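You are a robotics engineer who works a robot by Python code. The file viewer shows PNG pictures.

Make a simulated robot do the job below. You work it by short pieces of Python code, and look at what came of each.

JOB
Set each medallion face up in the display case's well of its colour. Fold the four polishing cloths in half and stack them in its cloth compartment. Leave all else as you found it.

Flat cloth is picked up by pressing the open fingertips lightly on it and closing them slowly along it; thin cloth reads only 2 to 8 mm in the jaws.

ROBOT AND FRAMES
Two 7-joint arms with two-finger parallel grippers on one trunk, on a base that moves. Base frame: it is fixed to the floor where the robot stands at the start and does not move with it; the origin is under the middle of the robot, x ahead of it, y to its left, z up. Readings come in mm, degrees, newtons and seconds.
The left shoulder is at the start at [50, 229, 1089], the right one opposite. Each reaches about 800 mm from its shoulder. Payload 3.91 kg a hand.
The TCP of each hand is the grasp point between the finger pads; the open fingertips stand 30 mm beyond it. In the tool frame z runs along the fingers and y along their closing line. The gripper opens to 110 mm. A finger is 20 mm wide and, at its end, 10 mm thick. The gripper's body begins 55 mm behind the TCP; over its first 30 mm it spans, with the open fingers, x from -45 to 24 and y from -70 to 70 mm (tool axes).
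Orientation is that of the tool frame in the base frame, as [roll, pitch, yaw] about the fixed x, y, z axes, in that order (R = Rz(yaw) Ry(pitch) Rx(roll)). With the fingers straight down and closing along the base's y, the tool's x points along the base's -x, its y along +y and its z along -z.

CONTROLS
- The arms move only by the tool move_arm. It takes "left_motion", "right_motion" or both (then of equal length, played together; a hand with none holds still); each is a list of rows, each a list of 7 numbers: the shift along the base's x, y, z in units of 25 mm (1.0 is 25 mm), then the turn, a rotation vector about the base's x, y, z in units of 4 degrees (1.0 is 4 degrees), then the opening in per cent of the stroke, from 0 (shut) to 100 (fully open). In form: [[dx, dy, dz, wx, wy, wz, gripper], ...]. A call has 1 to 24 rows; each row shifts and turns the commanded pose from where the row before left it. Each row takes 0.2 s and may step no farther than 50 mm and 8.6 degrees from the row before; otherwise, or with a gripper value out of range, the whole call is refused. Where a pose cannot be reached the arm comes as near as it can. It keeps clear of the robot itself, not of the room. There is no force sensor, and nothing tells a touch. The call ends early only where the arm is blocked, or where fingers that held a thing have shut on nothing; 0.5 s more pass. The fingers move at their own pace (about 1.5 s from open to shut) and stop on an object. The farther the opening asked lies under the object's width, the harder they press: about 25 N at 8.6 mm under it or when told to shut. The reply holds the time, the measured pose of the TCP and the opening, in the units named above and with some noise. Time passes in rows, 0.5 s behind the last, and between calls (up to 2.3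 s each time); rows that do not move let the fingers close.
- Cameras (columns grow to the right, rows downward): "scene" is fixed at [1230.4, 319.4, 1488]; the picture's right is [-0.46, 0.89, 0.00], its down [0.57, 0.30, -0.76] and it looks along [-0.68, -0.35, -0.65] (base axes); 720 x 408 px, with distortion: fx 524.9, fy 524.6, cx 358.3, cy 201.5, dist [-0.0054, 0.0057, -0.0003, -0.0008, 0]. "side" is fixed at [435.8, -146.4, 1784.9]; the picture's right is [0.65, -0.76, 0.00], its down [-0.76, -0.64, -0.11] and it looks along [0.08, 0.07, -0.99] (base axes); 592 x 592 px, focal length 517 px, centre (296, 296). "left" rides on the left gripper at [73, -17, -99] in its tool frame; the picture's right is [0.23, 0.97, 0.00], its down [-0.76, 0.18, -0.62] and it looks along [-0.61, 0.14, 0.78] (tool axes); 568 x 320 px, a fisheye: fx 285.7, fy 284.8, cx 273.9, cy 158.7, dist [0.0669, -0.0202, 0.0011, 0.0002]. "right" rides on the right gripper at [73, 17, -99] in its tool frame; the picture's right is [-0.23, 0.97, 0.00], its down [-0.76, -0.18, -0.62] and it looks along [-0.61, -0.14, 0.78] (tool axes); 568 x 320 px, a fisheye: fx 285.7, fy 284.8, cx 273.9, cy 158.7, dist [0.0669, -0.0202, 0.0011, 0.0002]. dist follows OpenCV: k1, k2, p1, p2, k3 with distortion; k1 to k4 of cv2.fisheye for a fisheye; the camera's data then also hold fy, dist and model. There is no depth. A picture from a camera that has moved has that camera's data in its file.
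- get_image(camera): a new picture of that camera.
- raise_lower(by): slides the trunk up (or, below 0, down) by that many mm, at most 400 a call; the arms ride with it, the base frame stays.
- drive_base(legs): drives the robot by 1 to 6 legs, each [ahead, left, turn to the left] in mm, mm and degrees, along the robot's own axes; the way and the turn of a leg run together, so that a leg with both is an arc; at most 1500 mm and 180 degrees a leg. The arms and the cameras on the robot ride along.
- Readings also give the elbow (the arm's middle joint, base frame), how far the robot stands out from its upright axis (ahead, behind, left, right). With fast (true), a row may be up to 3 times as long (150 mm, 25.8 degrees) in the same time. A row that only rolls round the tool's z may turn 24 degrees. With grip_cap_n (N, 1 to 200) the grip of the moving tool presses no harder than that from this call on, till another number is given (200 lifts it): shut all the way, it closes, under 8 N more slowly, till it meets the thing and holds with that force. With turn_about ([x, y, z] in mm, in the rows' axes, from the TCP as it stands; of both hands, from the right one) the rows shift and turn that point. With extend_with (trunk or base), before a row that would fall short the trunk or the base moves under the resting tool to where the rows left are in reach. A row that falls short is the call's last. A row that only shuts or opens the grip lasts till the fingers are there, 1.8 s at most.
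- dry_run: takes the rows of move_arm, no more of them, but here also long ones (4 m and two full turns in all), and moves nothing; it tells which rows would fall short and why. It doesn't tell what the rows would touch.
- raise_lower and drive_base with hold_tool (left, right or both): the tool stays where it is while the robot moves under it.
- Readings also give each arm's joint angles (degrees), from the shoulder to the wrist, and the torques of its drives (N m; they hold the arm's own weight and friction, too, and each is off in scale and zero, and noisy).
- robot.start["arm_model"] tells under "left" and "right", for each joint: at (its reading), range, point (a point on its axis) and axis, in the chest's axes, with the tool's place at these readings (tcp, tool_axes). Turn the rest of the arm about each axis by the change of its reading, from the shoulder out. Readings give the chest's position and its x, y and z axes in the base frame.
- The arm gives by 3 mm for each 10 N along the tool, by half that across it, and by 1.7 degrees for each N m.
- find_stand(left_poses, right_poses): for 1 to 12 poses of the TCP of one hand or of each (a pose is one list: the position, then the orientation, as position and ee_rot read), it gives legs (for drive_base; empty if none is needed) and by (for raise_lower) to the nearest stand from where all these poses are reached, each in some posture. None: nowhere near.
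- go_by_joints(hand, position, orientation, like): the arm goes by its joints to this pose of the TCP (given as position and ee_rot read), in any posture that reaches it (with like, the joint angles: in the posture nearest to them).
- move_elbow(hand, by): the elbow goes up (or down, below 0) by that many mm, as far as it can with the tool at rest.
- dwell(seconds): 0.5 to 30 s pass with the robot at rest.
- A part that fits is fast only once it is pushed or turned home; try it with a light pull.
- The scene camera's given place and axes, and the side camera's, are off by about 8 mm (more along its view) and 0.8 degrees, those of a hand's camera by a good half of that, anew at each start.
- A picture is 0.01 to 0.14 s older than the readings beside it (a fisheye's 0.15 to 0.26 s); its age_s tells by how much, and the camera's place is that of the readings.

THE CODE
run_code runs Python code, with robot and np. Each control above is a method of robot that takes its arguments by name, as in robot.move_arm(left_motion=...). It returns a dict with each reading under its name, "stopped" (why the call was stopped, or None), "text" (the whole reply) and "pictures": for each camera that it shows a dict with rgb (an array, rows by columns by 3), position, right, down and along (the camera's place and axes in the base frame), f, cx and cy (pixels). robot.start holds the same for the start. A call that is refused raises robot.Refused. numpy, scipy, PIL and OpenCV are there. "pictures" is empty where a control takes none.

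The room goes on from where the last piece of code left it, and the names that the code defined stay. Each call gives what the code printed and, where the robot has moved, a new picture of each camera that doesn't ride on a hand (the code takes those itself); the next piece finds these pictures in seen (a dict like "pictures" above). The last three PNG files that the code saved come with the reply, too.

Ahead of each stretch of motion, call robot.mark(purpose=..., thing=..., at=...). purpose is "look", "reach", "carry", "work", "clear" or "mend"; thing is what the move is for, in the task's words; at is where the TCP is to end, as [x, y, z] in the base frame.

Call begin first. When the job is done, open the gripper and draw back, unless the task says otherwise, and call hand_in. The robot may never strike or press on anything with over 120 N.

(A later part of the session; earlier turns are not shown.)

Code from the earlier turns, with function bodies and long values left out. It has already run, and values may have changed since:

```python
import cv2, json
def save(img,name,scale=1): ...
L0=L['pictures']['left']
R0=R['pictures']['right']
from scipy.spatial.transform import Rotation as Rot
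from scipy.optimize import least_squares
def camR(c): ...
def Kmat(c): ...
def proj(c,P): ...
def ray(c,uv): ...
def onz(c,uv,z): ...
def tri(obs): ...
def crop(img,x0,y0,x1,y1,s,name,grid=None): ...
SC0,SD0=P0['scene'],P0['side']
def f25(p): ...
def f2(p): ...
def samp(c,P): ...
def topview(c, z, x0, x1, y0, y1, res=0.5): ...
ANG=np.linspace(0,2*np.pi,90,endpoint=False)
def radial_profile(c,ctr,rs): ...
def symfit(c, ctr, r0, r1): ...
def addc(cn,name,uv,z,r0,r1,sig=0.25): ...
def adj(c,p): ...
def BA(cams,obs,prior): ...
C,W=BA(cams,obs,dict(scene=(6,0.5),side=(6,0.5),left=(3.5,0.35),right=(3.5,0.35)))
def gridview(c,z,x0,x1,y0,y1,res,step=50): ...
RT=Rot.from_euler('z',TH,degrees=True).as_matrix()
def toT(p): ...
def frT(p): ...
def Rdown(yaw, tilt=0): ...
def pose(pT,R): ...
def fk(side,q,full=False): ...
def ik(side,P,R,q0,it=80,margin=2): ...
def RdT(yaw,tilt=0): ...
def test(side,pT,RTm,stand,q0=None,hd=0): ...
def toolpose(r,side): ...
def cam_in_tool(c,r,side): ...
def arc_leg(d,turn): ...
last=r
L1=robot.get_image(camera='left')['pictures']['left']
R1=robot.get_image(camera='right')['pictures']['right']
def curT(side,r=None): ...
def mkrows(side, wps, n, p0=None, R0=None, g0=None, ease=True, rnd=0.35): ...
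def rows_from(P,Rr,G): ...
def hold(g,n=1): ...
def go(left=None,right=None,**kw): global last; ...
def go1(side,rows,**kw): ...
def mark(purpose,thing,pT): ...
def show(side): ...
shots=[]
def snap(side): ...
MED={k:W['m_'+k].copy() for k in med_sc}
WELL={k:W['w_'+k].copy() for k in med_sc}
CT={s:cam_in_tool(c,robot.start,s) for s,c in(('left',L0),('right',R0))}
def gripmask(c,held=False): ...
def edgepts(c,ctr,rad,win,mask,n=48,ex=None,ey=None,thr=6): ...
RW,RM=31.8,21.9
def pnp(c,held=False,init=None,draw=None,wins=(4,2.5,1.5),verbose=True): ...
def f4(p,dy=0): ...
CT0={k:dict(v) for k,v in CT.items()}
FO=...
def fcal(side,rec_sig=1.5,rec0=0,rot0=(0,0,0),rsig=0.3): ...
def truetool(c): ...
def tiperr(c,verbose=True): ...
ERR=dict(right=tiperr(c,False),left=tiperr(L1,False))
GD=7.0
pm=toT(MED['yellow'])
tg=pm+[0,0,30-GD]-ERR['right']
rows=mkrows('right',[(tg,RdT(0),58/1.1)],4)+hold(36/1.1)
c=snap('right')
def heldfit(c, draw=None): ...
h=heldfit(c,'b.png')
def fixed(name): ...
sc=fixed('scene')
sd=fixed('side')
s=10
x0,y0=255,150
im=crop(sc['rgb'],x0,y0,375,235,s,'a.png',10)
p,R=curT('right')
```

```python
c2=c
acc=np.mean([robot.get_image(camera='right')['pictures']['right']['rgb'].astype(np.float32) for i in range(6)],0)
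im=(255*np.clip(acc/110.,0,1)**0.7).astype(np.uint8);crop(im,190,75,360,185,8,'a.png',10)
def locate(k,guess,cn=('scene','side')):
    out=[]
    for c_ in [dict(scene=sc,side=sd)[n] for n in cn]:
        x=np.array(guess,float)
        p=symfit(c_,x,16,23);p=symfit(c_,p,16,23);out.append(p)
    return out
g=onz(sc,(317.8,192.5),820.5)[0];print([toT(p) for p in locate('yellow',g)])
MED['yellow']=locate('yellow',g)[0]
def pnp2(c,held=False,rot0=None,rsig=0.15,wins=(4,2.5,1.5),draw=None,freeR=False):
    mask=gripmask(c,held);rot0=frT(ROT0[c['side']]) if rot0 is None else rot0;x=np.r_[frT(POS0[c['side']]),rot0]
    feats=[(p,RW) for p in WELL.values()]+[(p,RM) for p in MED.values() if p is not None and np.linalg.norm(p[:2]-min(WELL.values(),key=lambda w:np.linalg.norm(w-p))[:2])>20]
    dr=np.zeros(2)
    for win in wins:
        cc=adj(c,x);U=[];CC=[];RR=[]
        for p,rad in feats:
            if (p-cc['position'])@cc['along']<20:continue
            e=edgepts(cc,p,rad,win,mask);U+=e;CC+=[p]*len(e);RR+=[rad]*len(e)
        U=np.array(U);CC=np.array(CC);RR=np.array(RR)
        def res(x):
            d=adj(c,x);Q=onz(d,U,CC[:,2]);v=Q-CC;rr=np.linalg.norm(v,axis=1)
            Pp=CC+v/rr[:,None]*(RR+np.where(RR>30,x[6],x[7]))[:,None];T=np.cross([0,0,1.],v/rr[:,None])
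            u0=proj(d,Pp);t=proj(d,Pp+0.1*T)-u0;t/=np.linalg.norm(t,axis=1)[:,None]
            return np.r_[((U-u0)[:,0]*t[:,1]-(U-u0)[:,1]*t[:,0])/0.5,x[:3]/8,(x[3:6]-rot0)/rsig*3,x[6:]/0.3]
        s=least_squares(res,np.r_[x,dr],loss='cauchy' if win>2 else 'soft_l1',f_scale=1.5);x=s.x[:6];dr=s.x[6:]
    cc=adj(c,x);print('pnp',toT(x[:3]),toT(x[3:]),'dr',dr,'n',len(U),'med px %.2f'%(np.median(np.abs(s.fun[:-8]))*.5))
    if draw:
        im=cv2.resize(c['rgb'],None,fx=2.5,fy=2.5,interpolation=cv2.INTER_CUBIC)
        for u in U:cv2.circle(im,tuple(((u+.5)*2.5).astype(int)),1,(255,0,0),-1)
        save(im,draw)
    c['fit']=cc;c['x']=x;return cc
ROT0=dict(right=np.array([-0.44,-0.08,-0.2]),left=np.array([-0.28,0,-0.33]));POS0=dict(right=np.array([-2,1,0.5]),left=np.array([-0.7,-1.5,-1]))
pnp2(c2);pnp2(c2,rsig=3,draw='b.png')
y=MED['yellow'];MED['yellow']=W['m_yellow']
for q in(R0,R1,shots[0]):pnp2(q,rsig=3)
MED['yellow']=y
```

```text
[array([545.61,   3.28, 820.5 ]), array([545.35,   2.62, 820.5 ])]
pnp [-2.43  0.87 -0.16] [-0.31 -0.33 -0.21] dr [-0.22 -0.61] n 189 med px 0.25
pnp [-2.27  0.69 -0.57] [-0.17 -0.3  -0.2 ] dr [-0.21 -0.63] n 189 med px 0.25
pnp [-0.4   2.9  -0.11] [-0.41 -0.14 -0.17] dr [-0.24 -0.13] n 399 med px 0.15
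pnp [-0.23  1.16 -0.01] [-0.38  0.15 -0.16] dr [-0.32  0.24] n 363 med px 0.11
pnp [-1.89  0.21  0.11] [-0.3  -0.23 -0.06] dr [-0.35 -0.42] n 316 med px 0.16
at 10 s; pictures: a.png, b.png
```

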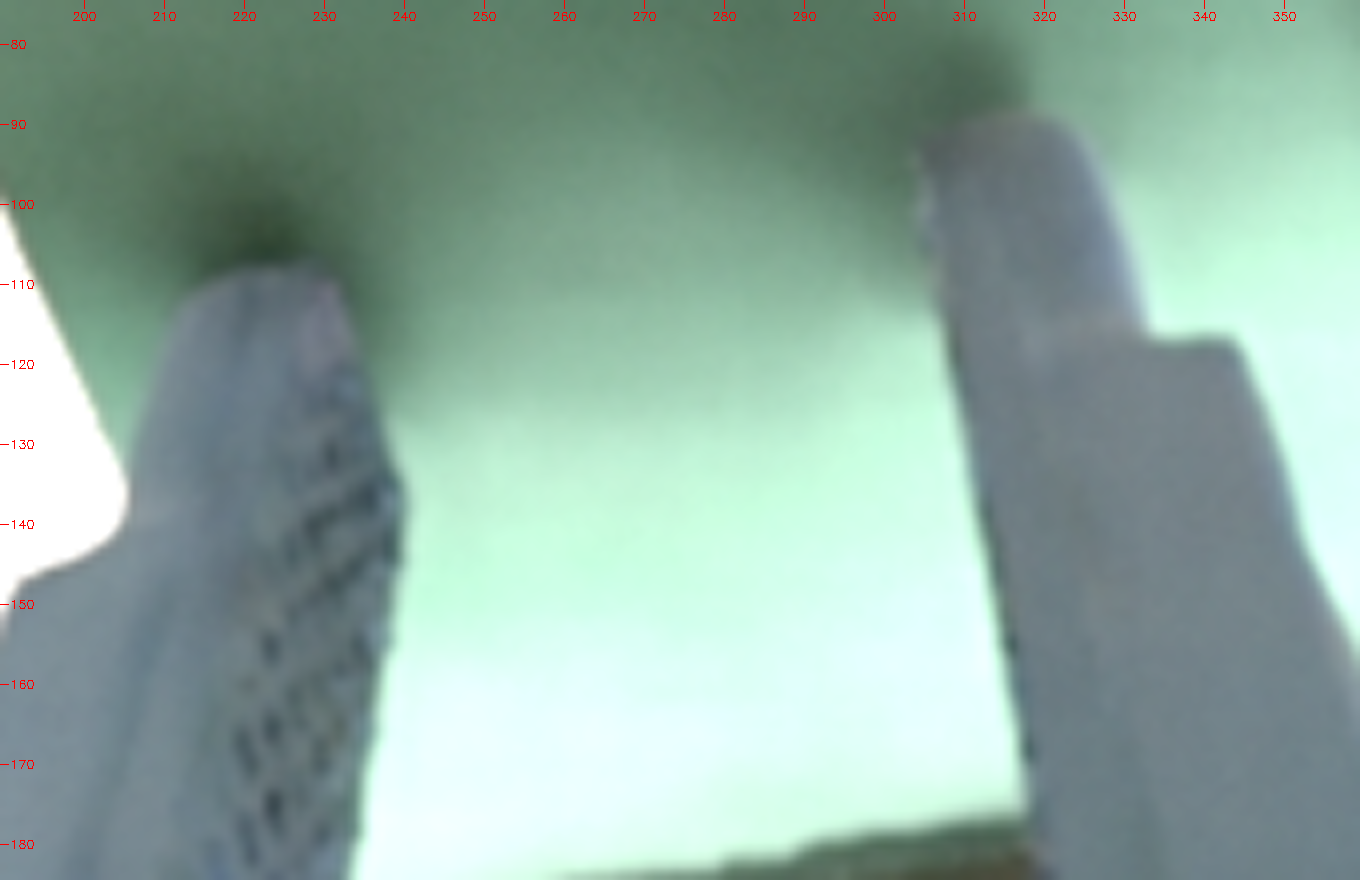

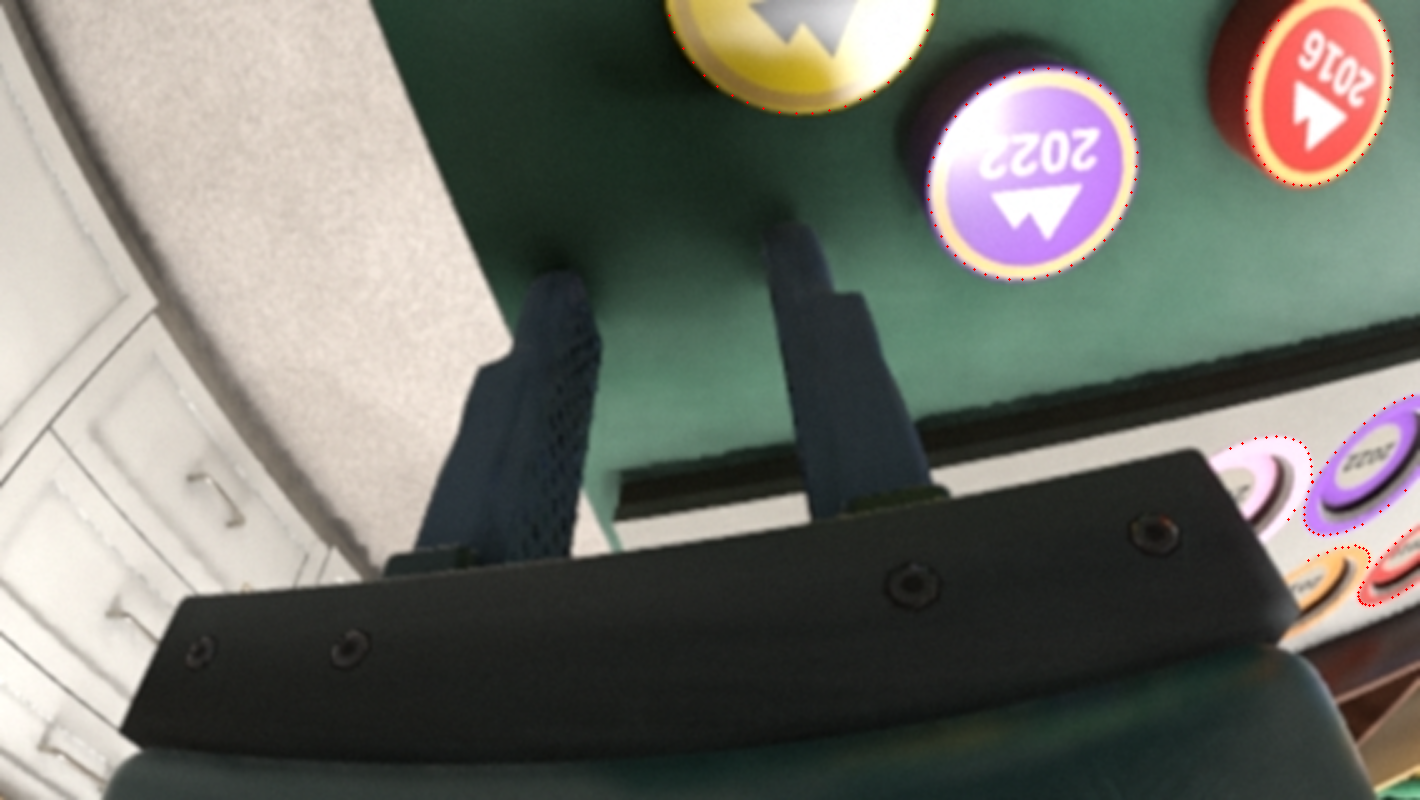

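```python
FO['right']+=[(36,10,1,(304.5,93.3)),(36,10,-1,(230.5,107)),(36,-10,-1,(240.6,136.5))]
RM=21.4;RW=31.55
for rs in(1.5,0.05):
    CT['right']=fcal('right',rec_sig=rs,rot0=np.array([0.35,-0.15,-0.15]));tiperr(c2);tiperr(shots[0])
CT['right']=fcal('right',rot0=np.array([0.35,-0.15,-0.15]))
# medallion thickness and side, from the scene view
ims=[]
for k in('green','purple','red','yellow'):
    u=proj(sc,MED[k])[0].astype(int);s=12
    im=cv2.resize(SC0['rgb'][u[1]-12:u[1]+18,u[0]-15:u[0]+15] if k!='yellow' else sc['rgb'][u[1]-12:u[1]+18,u[0]-15:u[0]+15],None,fx=s,fy=s,interpolation=cv2.INTER_CUBIC)
    for z,col in((0,(255,0,0)),(-14,(0,0,255))):
        for q in proj(sc,MED[k]+[0,0,z]+21.5*np.c_[np.cos(ANG),np.sin(ANG),0*ANG])[::2]:cv2.circle(im,tuple(((q-u+[15,12]+.5)*s).astype(int)),1,col,-1)
    ims.append(im)
save(np.hstack(ims),'a.png')
im=cv2.resize(c2['rgb'][0:130,340:568],None,fx=6,fy=6,interpolation=cv2.INTER_CUBIC);im=(255*(im/255.)**0.55).astype(np.uint8)
for k in('purple','red'):
    for z,col in((0,(255,0,0)),(-14,(0,255,255))):
        for q in proj(c2['fit'],MED[k]+[0,0,z]+21.5*np.c_[np.cos(ANG),np.sin(ANG),0*ANG]):cv2.circle(im,tuple(((q-[340,0]+.5)*6).astype(int)),1,col,-1)
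save(im,'b.png')
```

```text
right [-2.54  1.48  4.37  0.42 -0.15 -0.23  0.67 -0.59] sd [0.74 0.67 0.77 0.23 0.29 0.15 0.21 0.11] res [-0.15 -0.7  -0.17 -0.09  0.24  0.88 -0.28 -1.03  0.48 -0.07  0.58  0.07  0.21  0.28 -0.36 -1.02 -0.64  0.5   0.1   1.16]
right tip true [599.47 -30.67 813.12] true-told [-4.48 -0.96  4.12] rot [ 0.19 -0.12 -0.45]
right tip true [595.1  -32.63 861.54] true-told [-4.26 -1.15  4.64] rot [ 0.12 -0.13 -0.33]
right [-3.54  1.19  6.21  0.41 -0.16 -0.26  0.04 -0.72] sd [0.66 0.66 0.48 0.23 0.29 0.15 0.05 0.1 ] res [-0.56 -0.64 -0.56 -0.02  0.51  0.86 -0.05 -1.02  0.73 -0.16  0.82  0.03 -0.27  0.38 -1.19 -0.86 -0.05  0.34  0.65  1.06]
right tip true [598.44 -30.44 814.95] true-told [-5.51 -0.73  5.95] rot [ 0.17 -0.11 -0.47]
right tip true [594.07 -32.41 863.36] true-told [-5.28 -0.93  6.46] rot [ 0.1  -0.12 -0.36]
right [-2.54  1.48  4.37  0.42 -0.15 -0.23  0.67 -0.59] sd [0.74 0.67 0.77 0.23 0.29 0.15 0.21 0.11] res [-0.15 -0.7  -0.17 -0.09  0.24  0.88 -0.28 -1.03  0.48 -0.07  0.58  0.07  0.21  0.28 -0.36 -1.02 -0.64  0.5   0.1   1.16]
at 10 s; pictures: a.png, b.png
```

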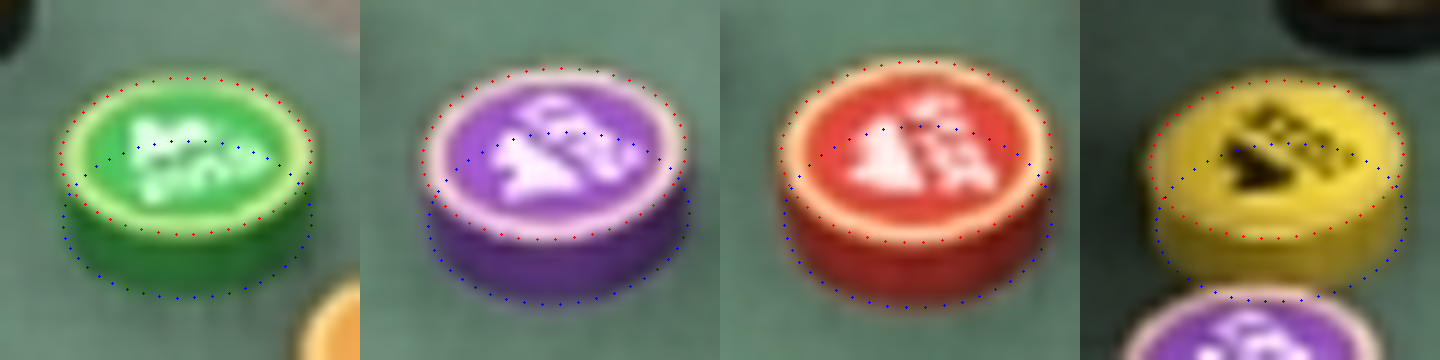

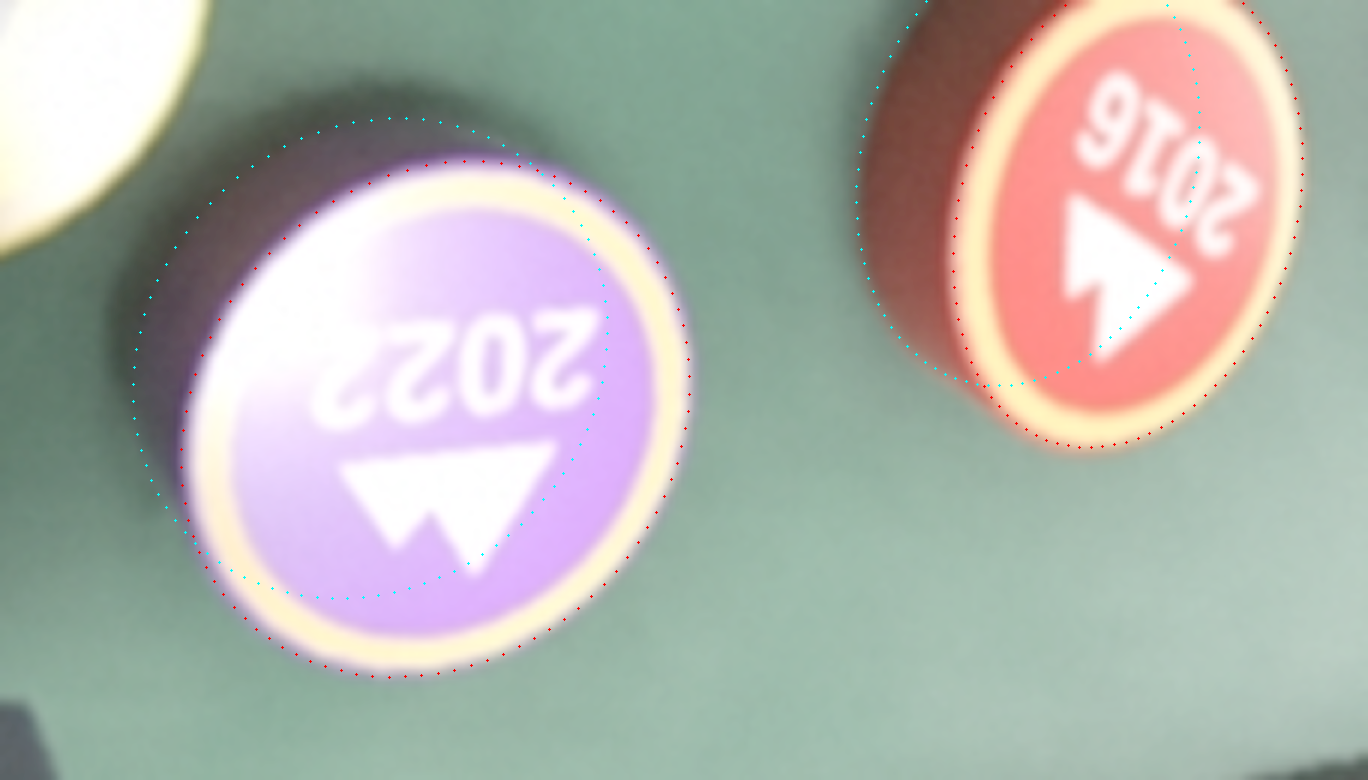

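```python
ERR['right']=np.array([-4.8,-1.0,4.6]);GD=10.5
pm=toT(MED['yellow']);tg=pm+[0,0,30-GD]-ERR['right'];p,_=curT('right')
mark('mend','yellow medallion',tg)
rows=mkrows('right',[(p+[0,0,28],RdT(0),45/1.1),(tg+[0,0,32],None,57/1.1),(tg,None,57/1.1)],9)
go(right=rows);show('right')
c=snap('right');pnp2(c,draw='a.png');tiperr(c)
sc=fixed('scene');crop(sc['rgb'],255,150,375,235,10,'b.png',10)
```

```text
right T [550.35   3.4  835.5 ] rot [ 0.2  -0.2   0.02] w 56.8 q [96.9, 37.1, -110.4, 122.0, -94.1, 73.2, -94.3] tq [10.12, -0.31, 5.49, 0.36, 0.03, -0.15, 0.05]
pnp [-0.89  0.68  1.07] [-0.4  -0.11  0.07] dr [ 0.14 -0.08] n 241 med px 0.34
right tip true [546.73   2.63 811.14] true-told [-3.73 -0.87  5.64] rot [-0.03  0.05 -0.16]
at 13 s; pictures: scene, side, a.png, b.png
```

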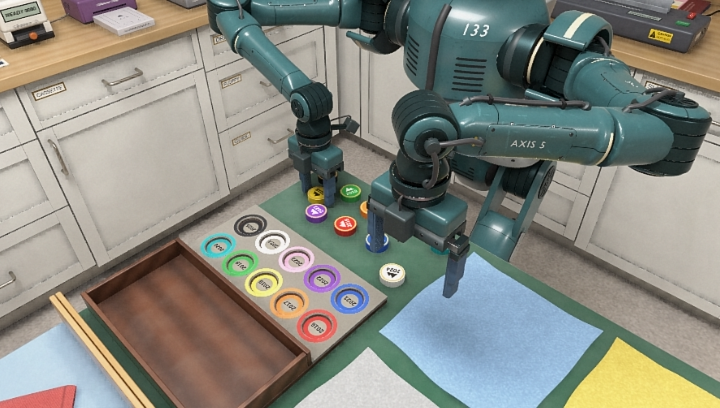

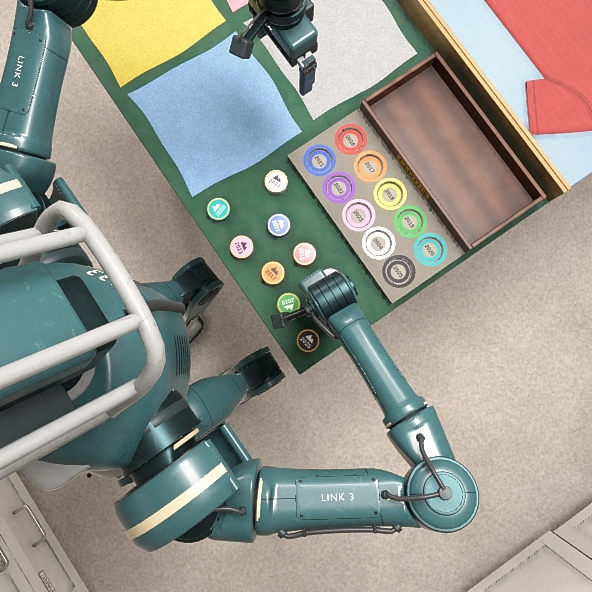

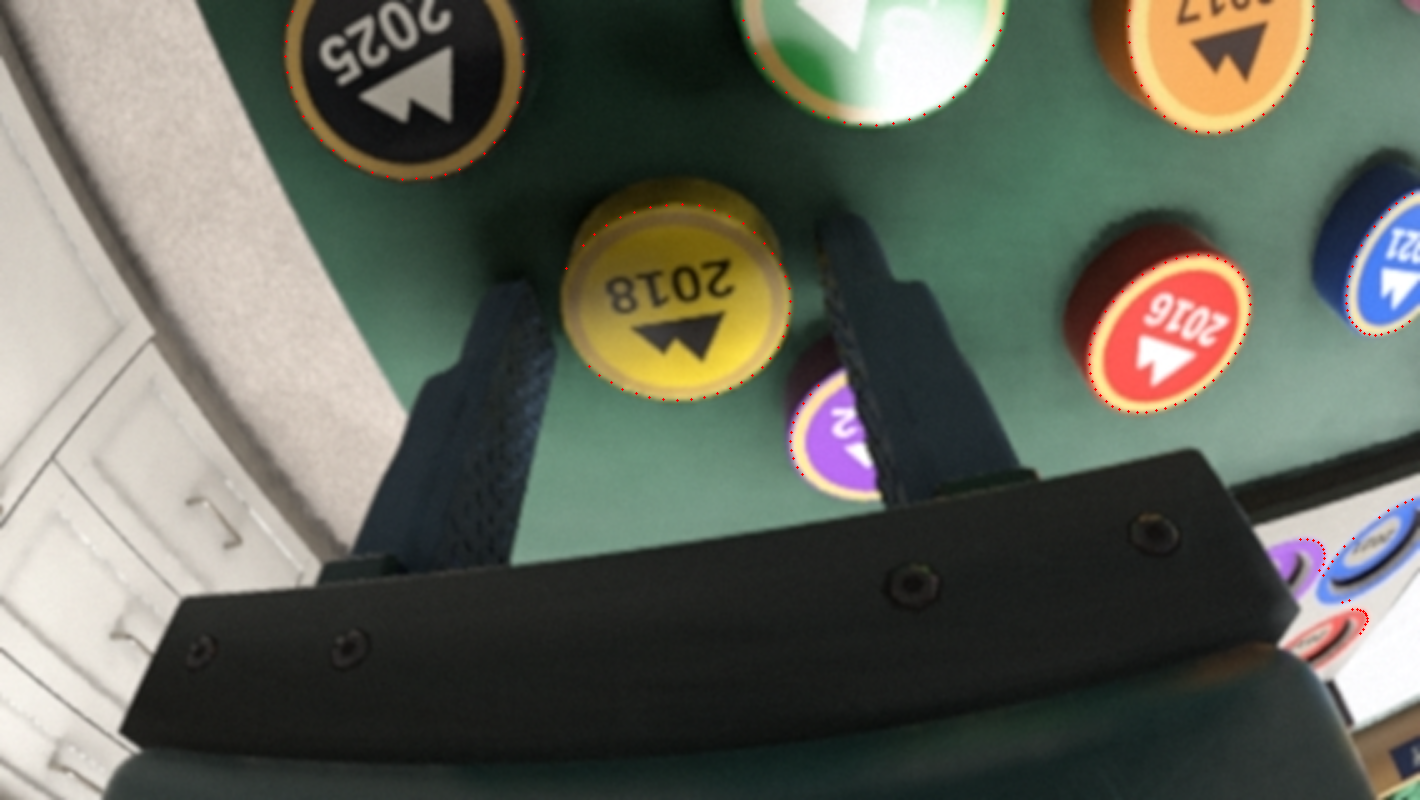

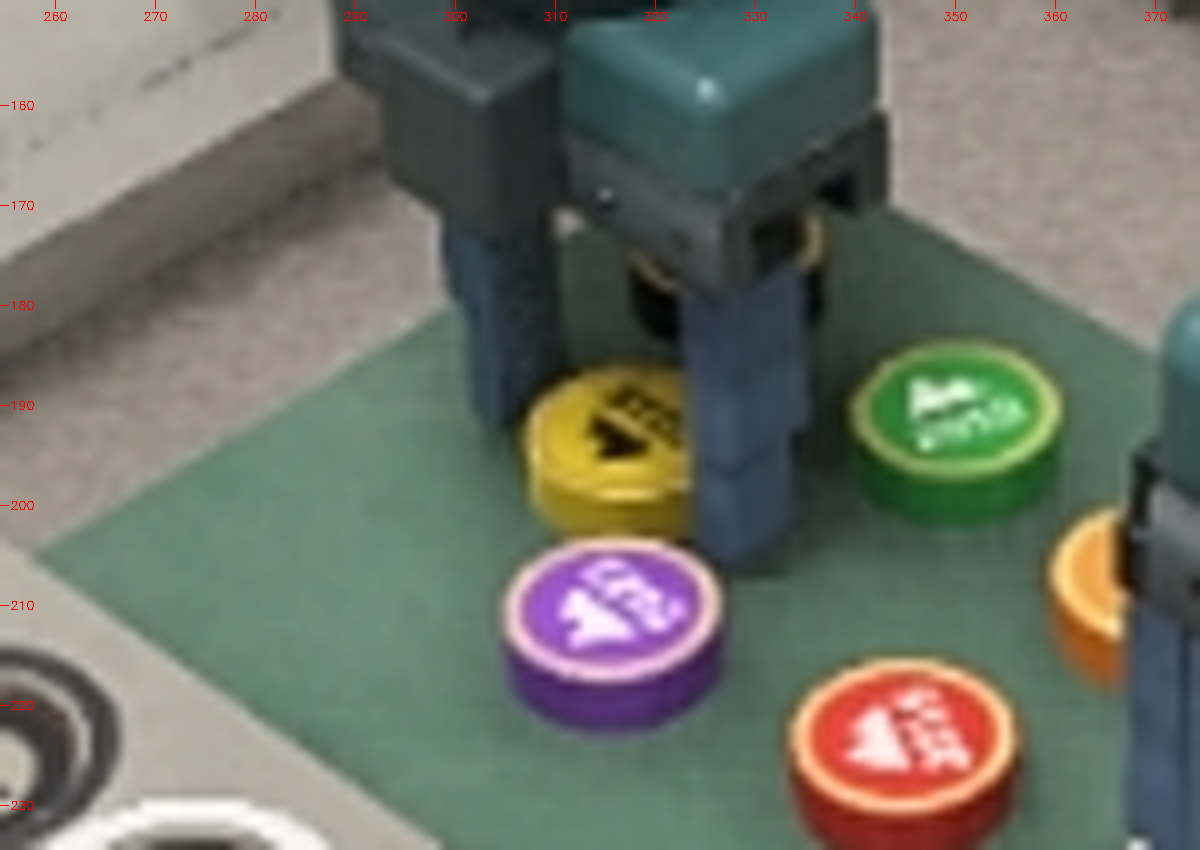

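```python
go(right=hold(34/1.1),grip_cap_n=7);show('right');print(last['t'])
pmy=MED['yellow'];MED['yellow']=None
c=snap('right');pnp2(c,held=True);tiperr(c)
h=heldfit(c,'b.png');p,R=truetool(c);print(p+R@h,pm)
```

```text
right T [550.25   3.37 835.3 ] rot [ 0.2  -0.2   0.02] w 43.2 q [96.9, 37.1, -110.4, 122.0, -94.2, 73.2, -94.2] tq [9.91, -0.75, 5.41, 0.16, 0.11, -0.13, 0.06]
13.8
pnp [-1.19  0.59  1.02] [-0.42 -0.24  0.04] dr [ 0.1  -0.13] n 193 med px 0.28
right tip true [546.58   2.53 811.05] true-told [-3.78 -0.94  5.75] rot [-0.05 -0.08 -0.2 ]
held [ 2.36  0.43 18.26] 38 0.0753221465495919
[544.16   2.93 822.78] [545.61   3.28 820.5 ]
at 14 s; pictures: scene, side, b.png
```

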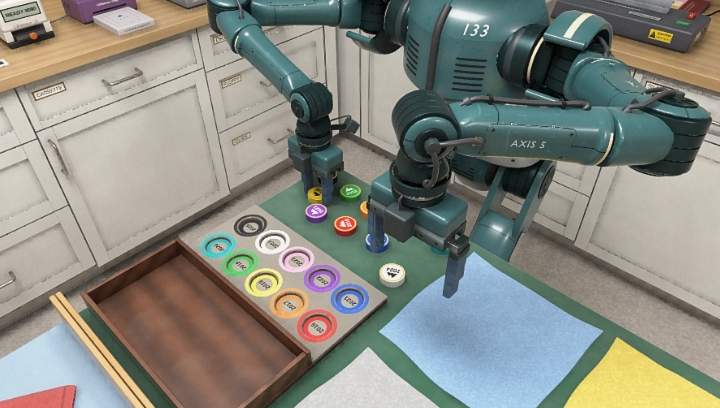

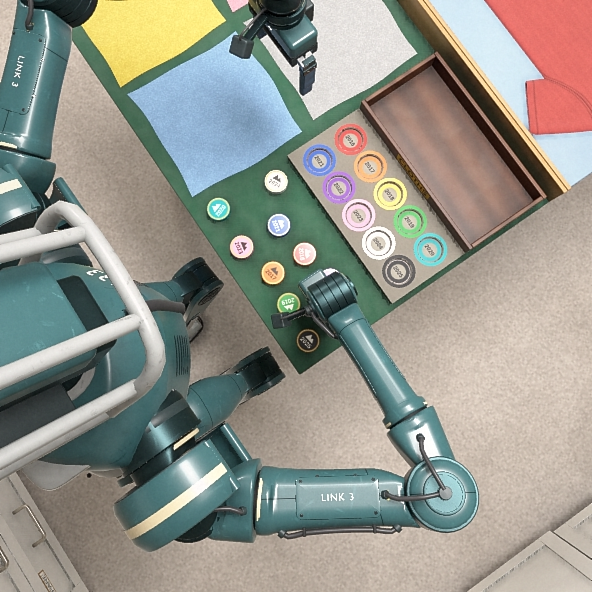

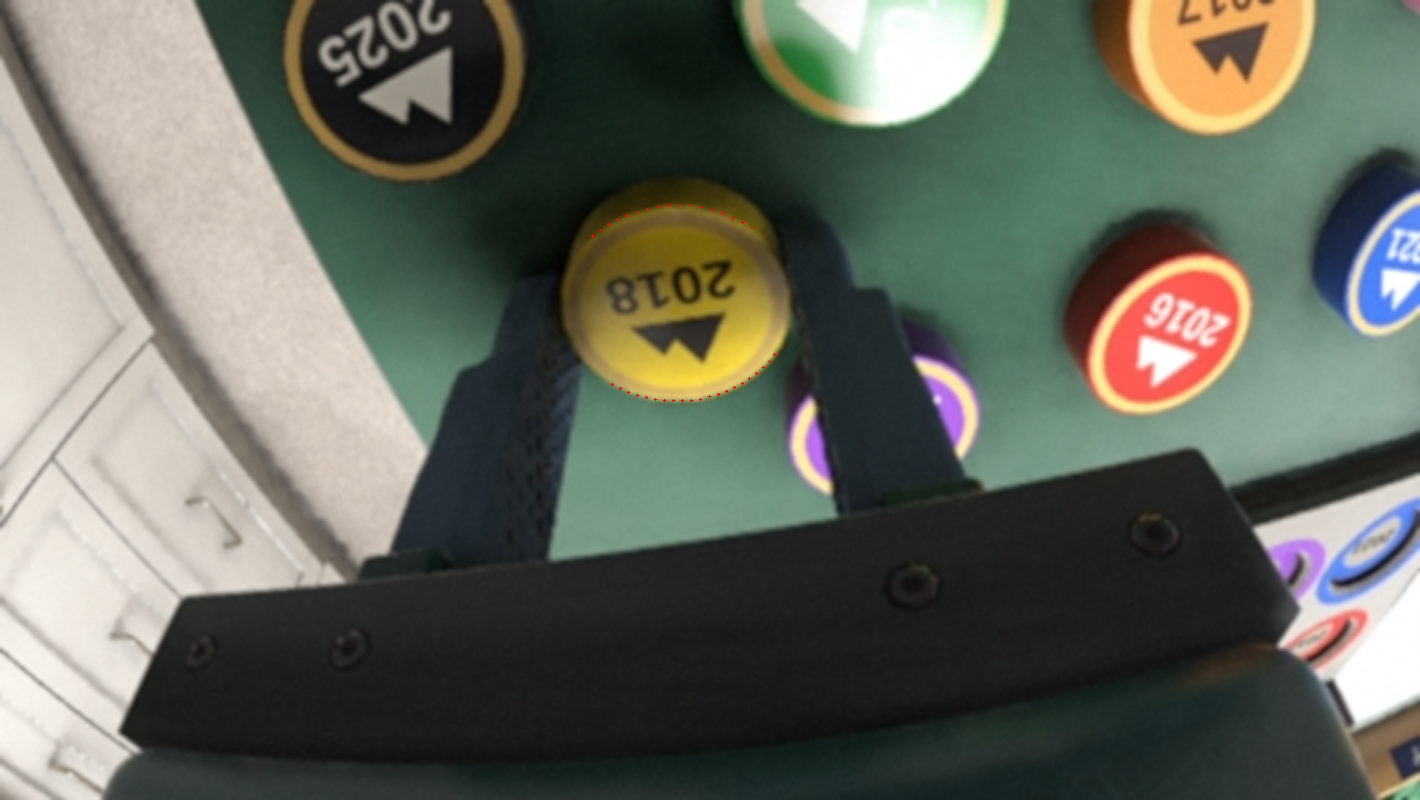

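```python
def heldfit(c,z,draw=None):
    ct=dict(CT[c['side']]);ct['rgb']=c['rgb'];mask=gripmask(c);x=np.array([0,0,21.6])
    for win in(4,2.5,1.5):
        U=np.array(edgepts(ct,np.array([x[0],x[1],z]),x[2],win,mask,n=72,thr=4))
        if len(U)<10: print('held: too few points');return None
        def res(y): return np.r_[(np.linalg.norm(onz(ct,U,z)[:,:2]-y[:2],axis=1)-y[2])/0.2,(y[2]-21.6)/0.3]
        s=least_squares(res,x,loss='cauchy');x=s.x
    print('held',x,'z %.1f'%z,len(U),'%.2f'%(np.median(np.abs(s.fun))*.2))
    if draw:
        im=cv2.resize(c['rgb'],None,fx=2.5,fy=2.5,interpolation=cv2.INTER_CUBIC)
        for u in U:cv2.circle(im,tuple(((u+.5)*2.5).astype(int)),1,(255,0,0),-1)
        save(im,draw)
    return np.array([x[0],x[1],z])
p,R=truetool(c);HZ=p[2]-820.5;h=heldfit(c,HZ);print(p+R@h)
ERR['right']=tiperr(c,False)
def over_well(side,k,h,n=10,clear=12):
    pw=toT(WELL[k]);p,_=curT(side)
    tg=pw+[0,0,14+clear]-RdT(0)@h-ERR[side]
    mark('carry',k+' medallion',tg-[0,0,clear+3])
    top=max(tg[2]+18,p[2]+42)
    d=tg-p;d[2]=0;d/=np.linalg.norm(d)
    rows=mkrows(side,[(np.r_[p[:2],top]+d*6,RdT(0),None),(np.r_[tg[:2],top]-d*10,None,None),(tg,None,None)],n,rnd=0.45)
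    go1(side,rows);show(side)
over_well('right','yellow',h)
c=snap('right');pnp2(c,held=True,draw='a.png');tiperr(c);h=heldfit(c,HZ,'b.png');p,R=truetool(c);print('medallion top - well',p+R@h-toT(WELL['yellow']))
```

```text
held [ 0.99  0.06 21.83] z 20.5 38 0.08
[545.55   2.57 820.5 ]
right T [779.77 112.16 862.9 ] rot [-0.    0.1   0.02] w 43.2 q [91.1, -0.8, -102.2, 44.0, -80.3, 82.4, -134.9] tq [16.21, -0.9, 4.07, -0.9, 0.06, -0.19, 0.07]
pnp [-1.76 -2.66  1.41] [-0.53  0.01 -0.14] dr [-0.08  0.  ] n 261 med px 0.15
right tip true [774.86 107.24 838.83] true-told [-4.85 -4.92  5.93] rot [-0.13  0.19 -0.35]
held [ 0.24  0.44 21.1 ] z 20.5 35 0.09
medallion top - well [-0.66 -3.82 26.34]
at 16 s; pictures: scene, side, a.png, b.png
```

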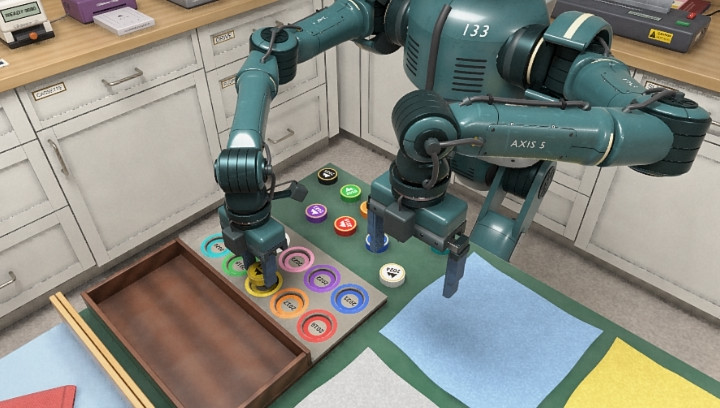

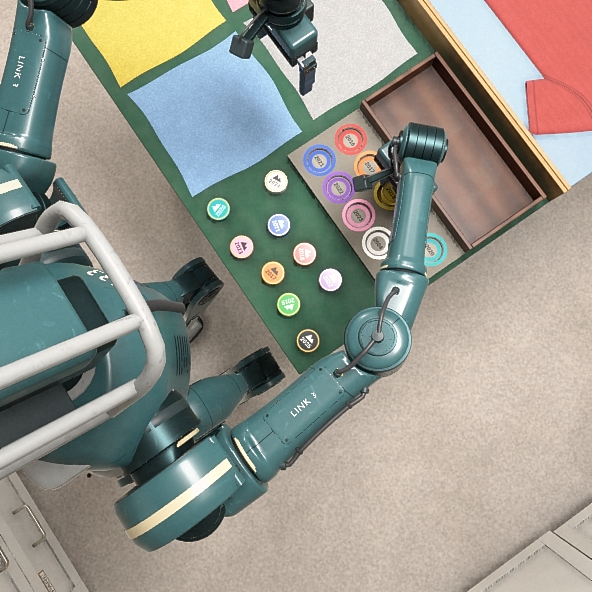

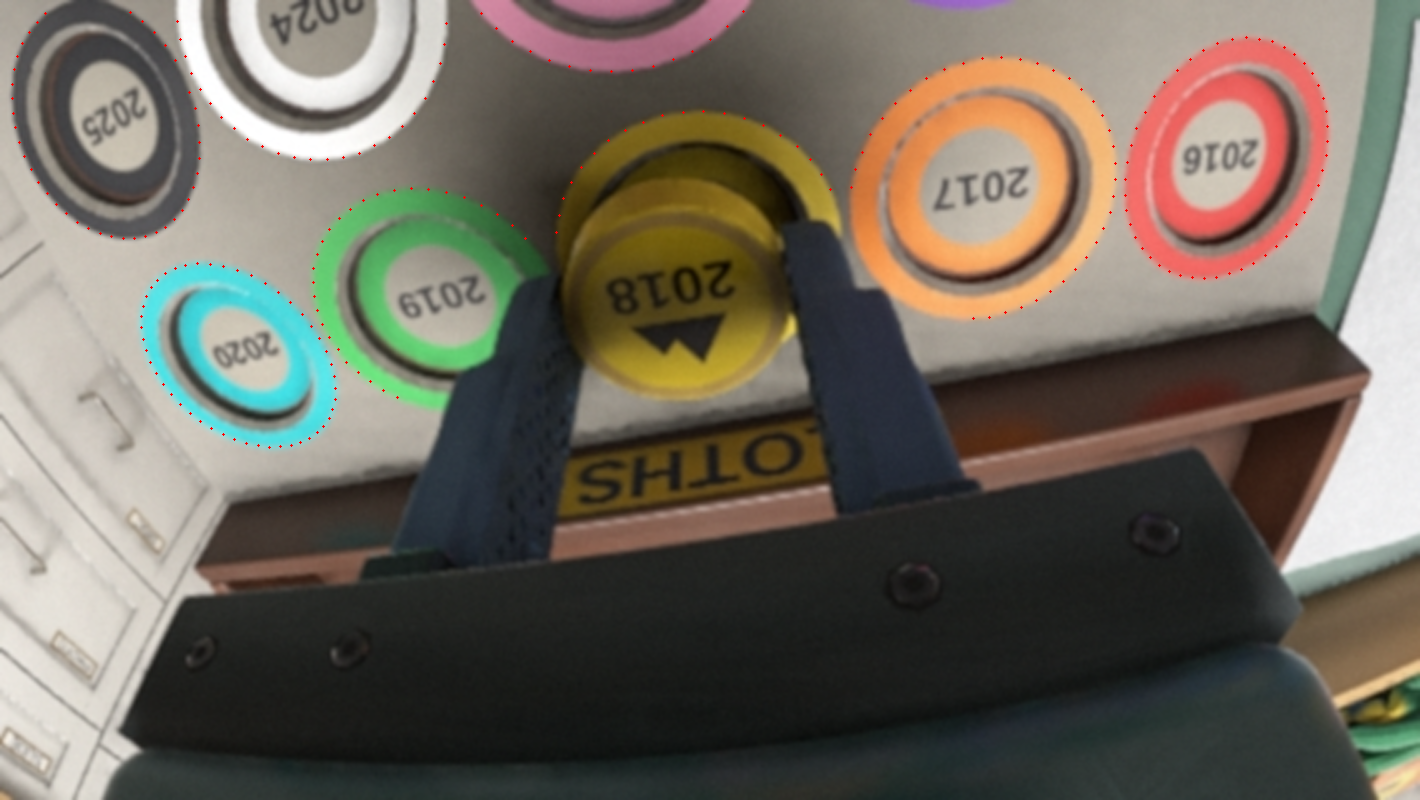

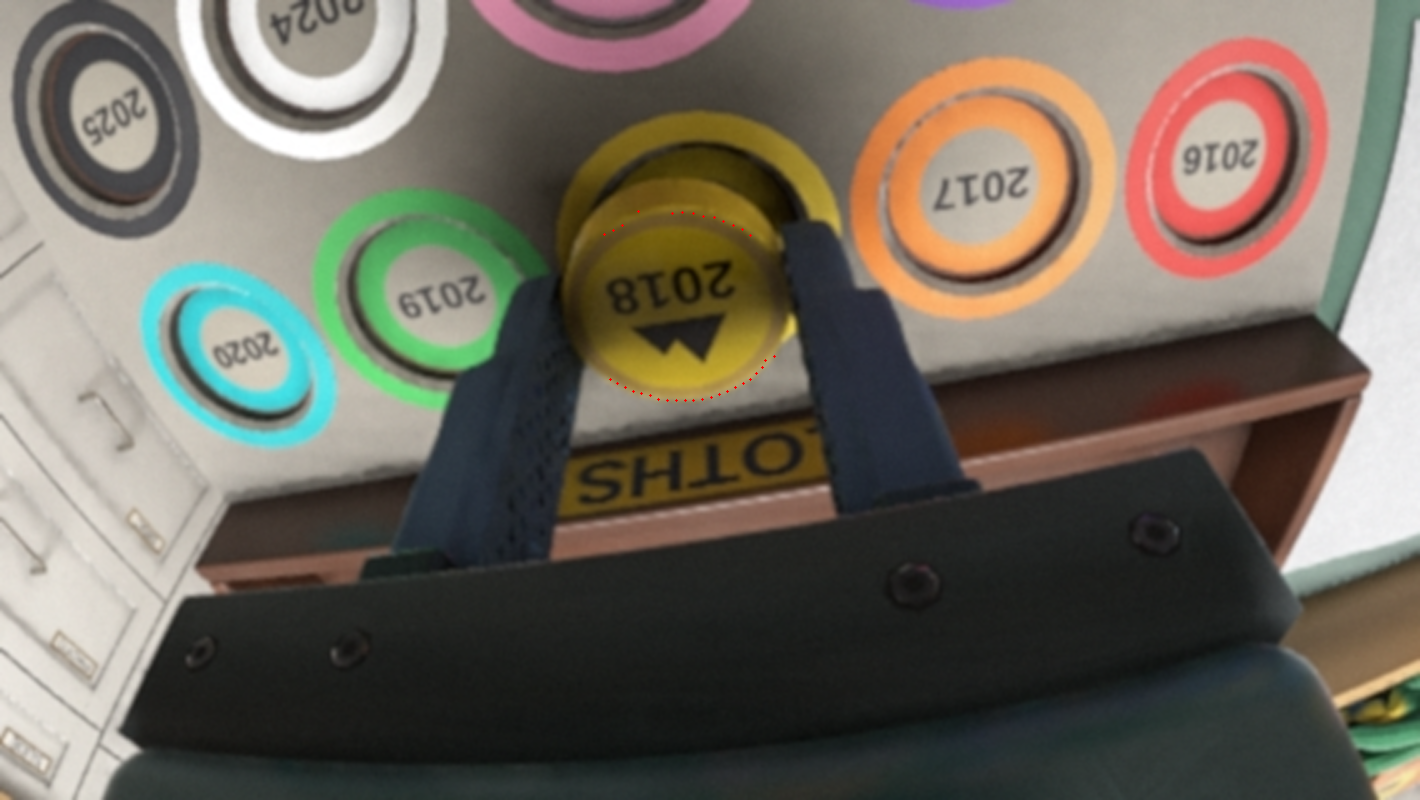

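```python
h=np.array([0.9,0.1,HZ])
def lower_in(side,k,c,h,tipz=822.7):
    p,R=truetool(c);pw=toT(WELL[k]);off=p+R@h-pw;p0,R0_=curT(side)
    dz=tipz-(p+R[:,2]*30)[2];print('off',off,'dz %.1f'%dz)
    tg=p0+[-off[0],-off[1],dz]
    mark('carry',k+' medallion',tg)
    rows=mkrows(side,[(tg-[0,0,dz*0.55],None,None),(tg,None,None)],4,rnd=0.3)
    return rows,tg
rows,tg=lower_in('right','yellow',c,h)
go(right=rows);show('right');print(tg)
POS0['right']=np.array([-1.8,-2,1.2])
c=snap('right');pnp2(c,held=True);tiperr(c);h2=heldfit(c,HZ,'b.png');p,R=truetool(c);print('medallion top - well',p+R@h-toT(WELL['yellow']))
```

```text
off [-1.32 -4.16 26.35] dz -16.1
right T [780.82 116.29 848.3 ] rot [-0.2  -0.1   0.02] w 43.2 q [89.5, -2.3, -102.7, 41.7, -81.0, 81.3, -135.5] tq [13.95, -0.72, 4.01, -0.49, 0.13, -0.19, 0.1]
[781.08 116.32 846.77]
pnp [-1.28 -2.2   3.11] [-0.69 -0.11 -0.1 ] dr [-0.07  0.  ] n 253 med px 0.14
right tip true [776.91 111.33 825.94] true-told [-3.96 -4.86  7.64] rot [-0.28  0.07 -0.33]
held [ 0.17  0.27 21.09] z 20.5 33 0.14
medallion top - well [ 0.68 -0.01 13.45]
at 17 s; pictures: scene, side, b.png
```

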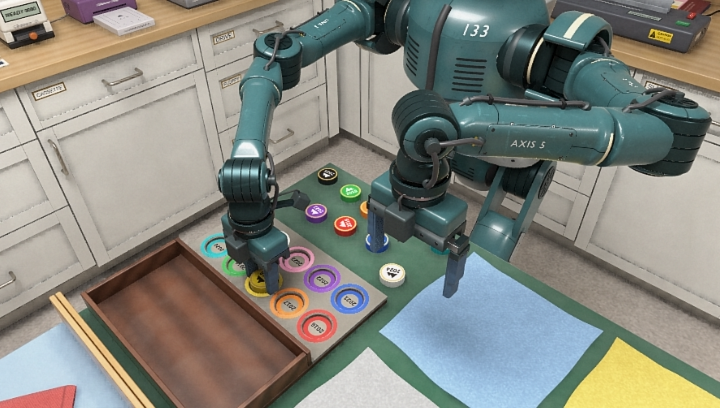

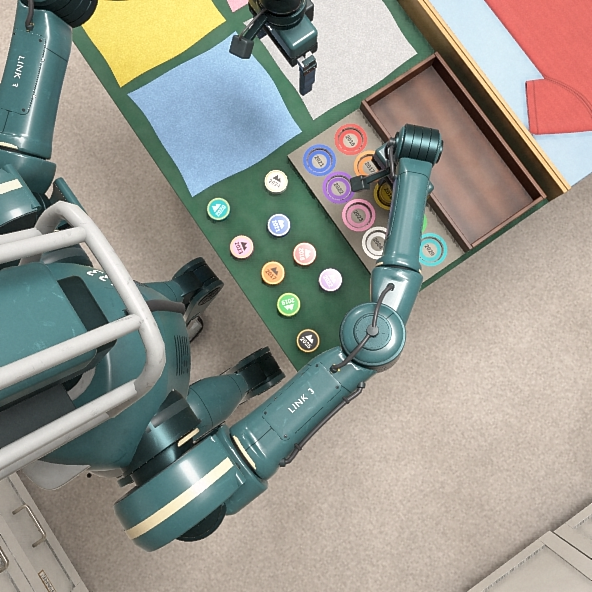

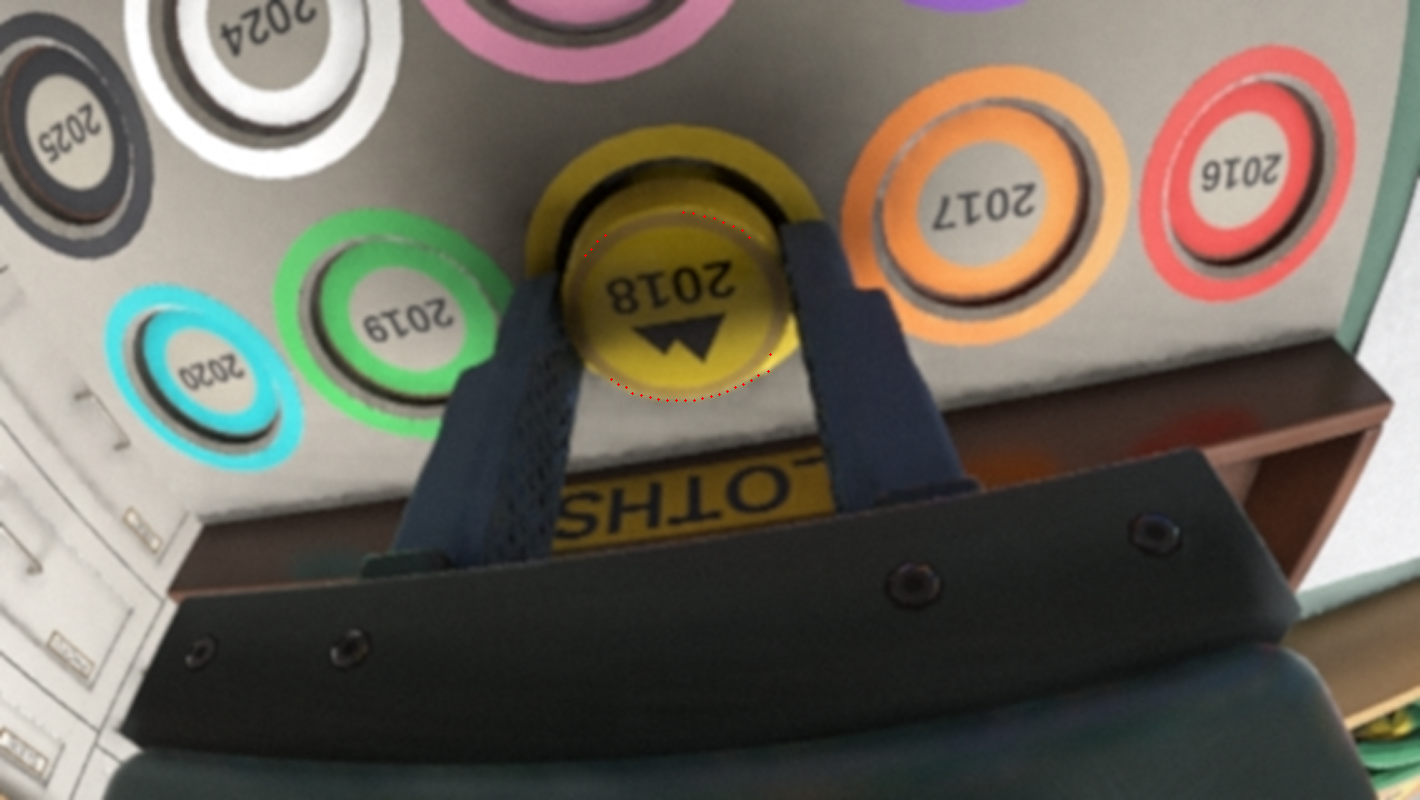

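```python
cf=dict(c['fit']);acc=np.mean([robot.get_image(camera='right')['pictures']['right']['rgb'].astype(np.float32) for i in range(6)],0);cf['rgb']=acc.astype(np.uint8)
def ov(cf,z,ctrT,half=45,res=0.15,circ=()):
    xs=np.arange(half,-half,-res);X,Y=np.meshgrid(xs,xs,indexing='ij');P=frT(np.stack([X+ctrT[0],Y+ctrT[1],np.full_like(X,z)],-1).reshape(-1,3))
    uv=proj(cf,P).reshape(X.shape+(2,)).astype(np.float32);im=cv2.remap(cf['rgb'],uv[...,0],uv[...,1],cv2.INTER_CUBIC)
    im=(255*(im/255.)**0.6).astype(np.uint8);n=len(xs)
    for r in circ:
        for a in ANG[::2]:cv2.circle(im,(int(n/2+r/res*np.cos(a)),int(n/2+r/res*np.sin(a))),1,(255,0,0),-1)
    return im
a=ov(cf,821.9,toT(WELL['yellow']),circ=(22,24.5,31.5));b=ov(cf,821.9,toT(WELL['orange']),circ=(22,24.5,31.5))
d=ov(cf,821.9+13.5,toT(WELL['yellow']),circ=(22,));e=ov(cf,815.9,toT(WELL['orange']),circ=(14,22,23.5))
save(np.vstack([np.hstack([a,b]),np.hstack([d,e])]),'a.png')
sc=fixed('scene');crop(sc['rgb'],225,250,305,310,14,'b.png',10)
```

```text
at 17 s; pictures: a.png, b.png
```

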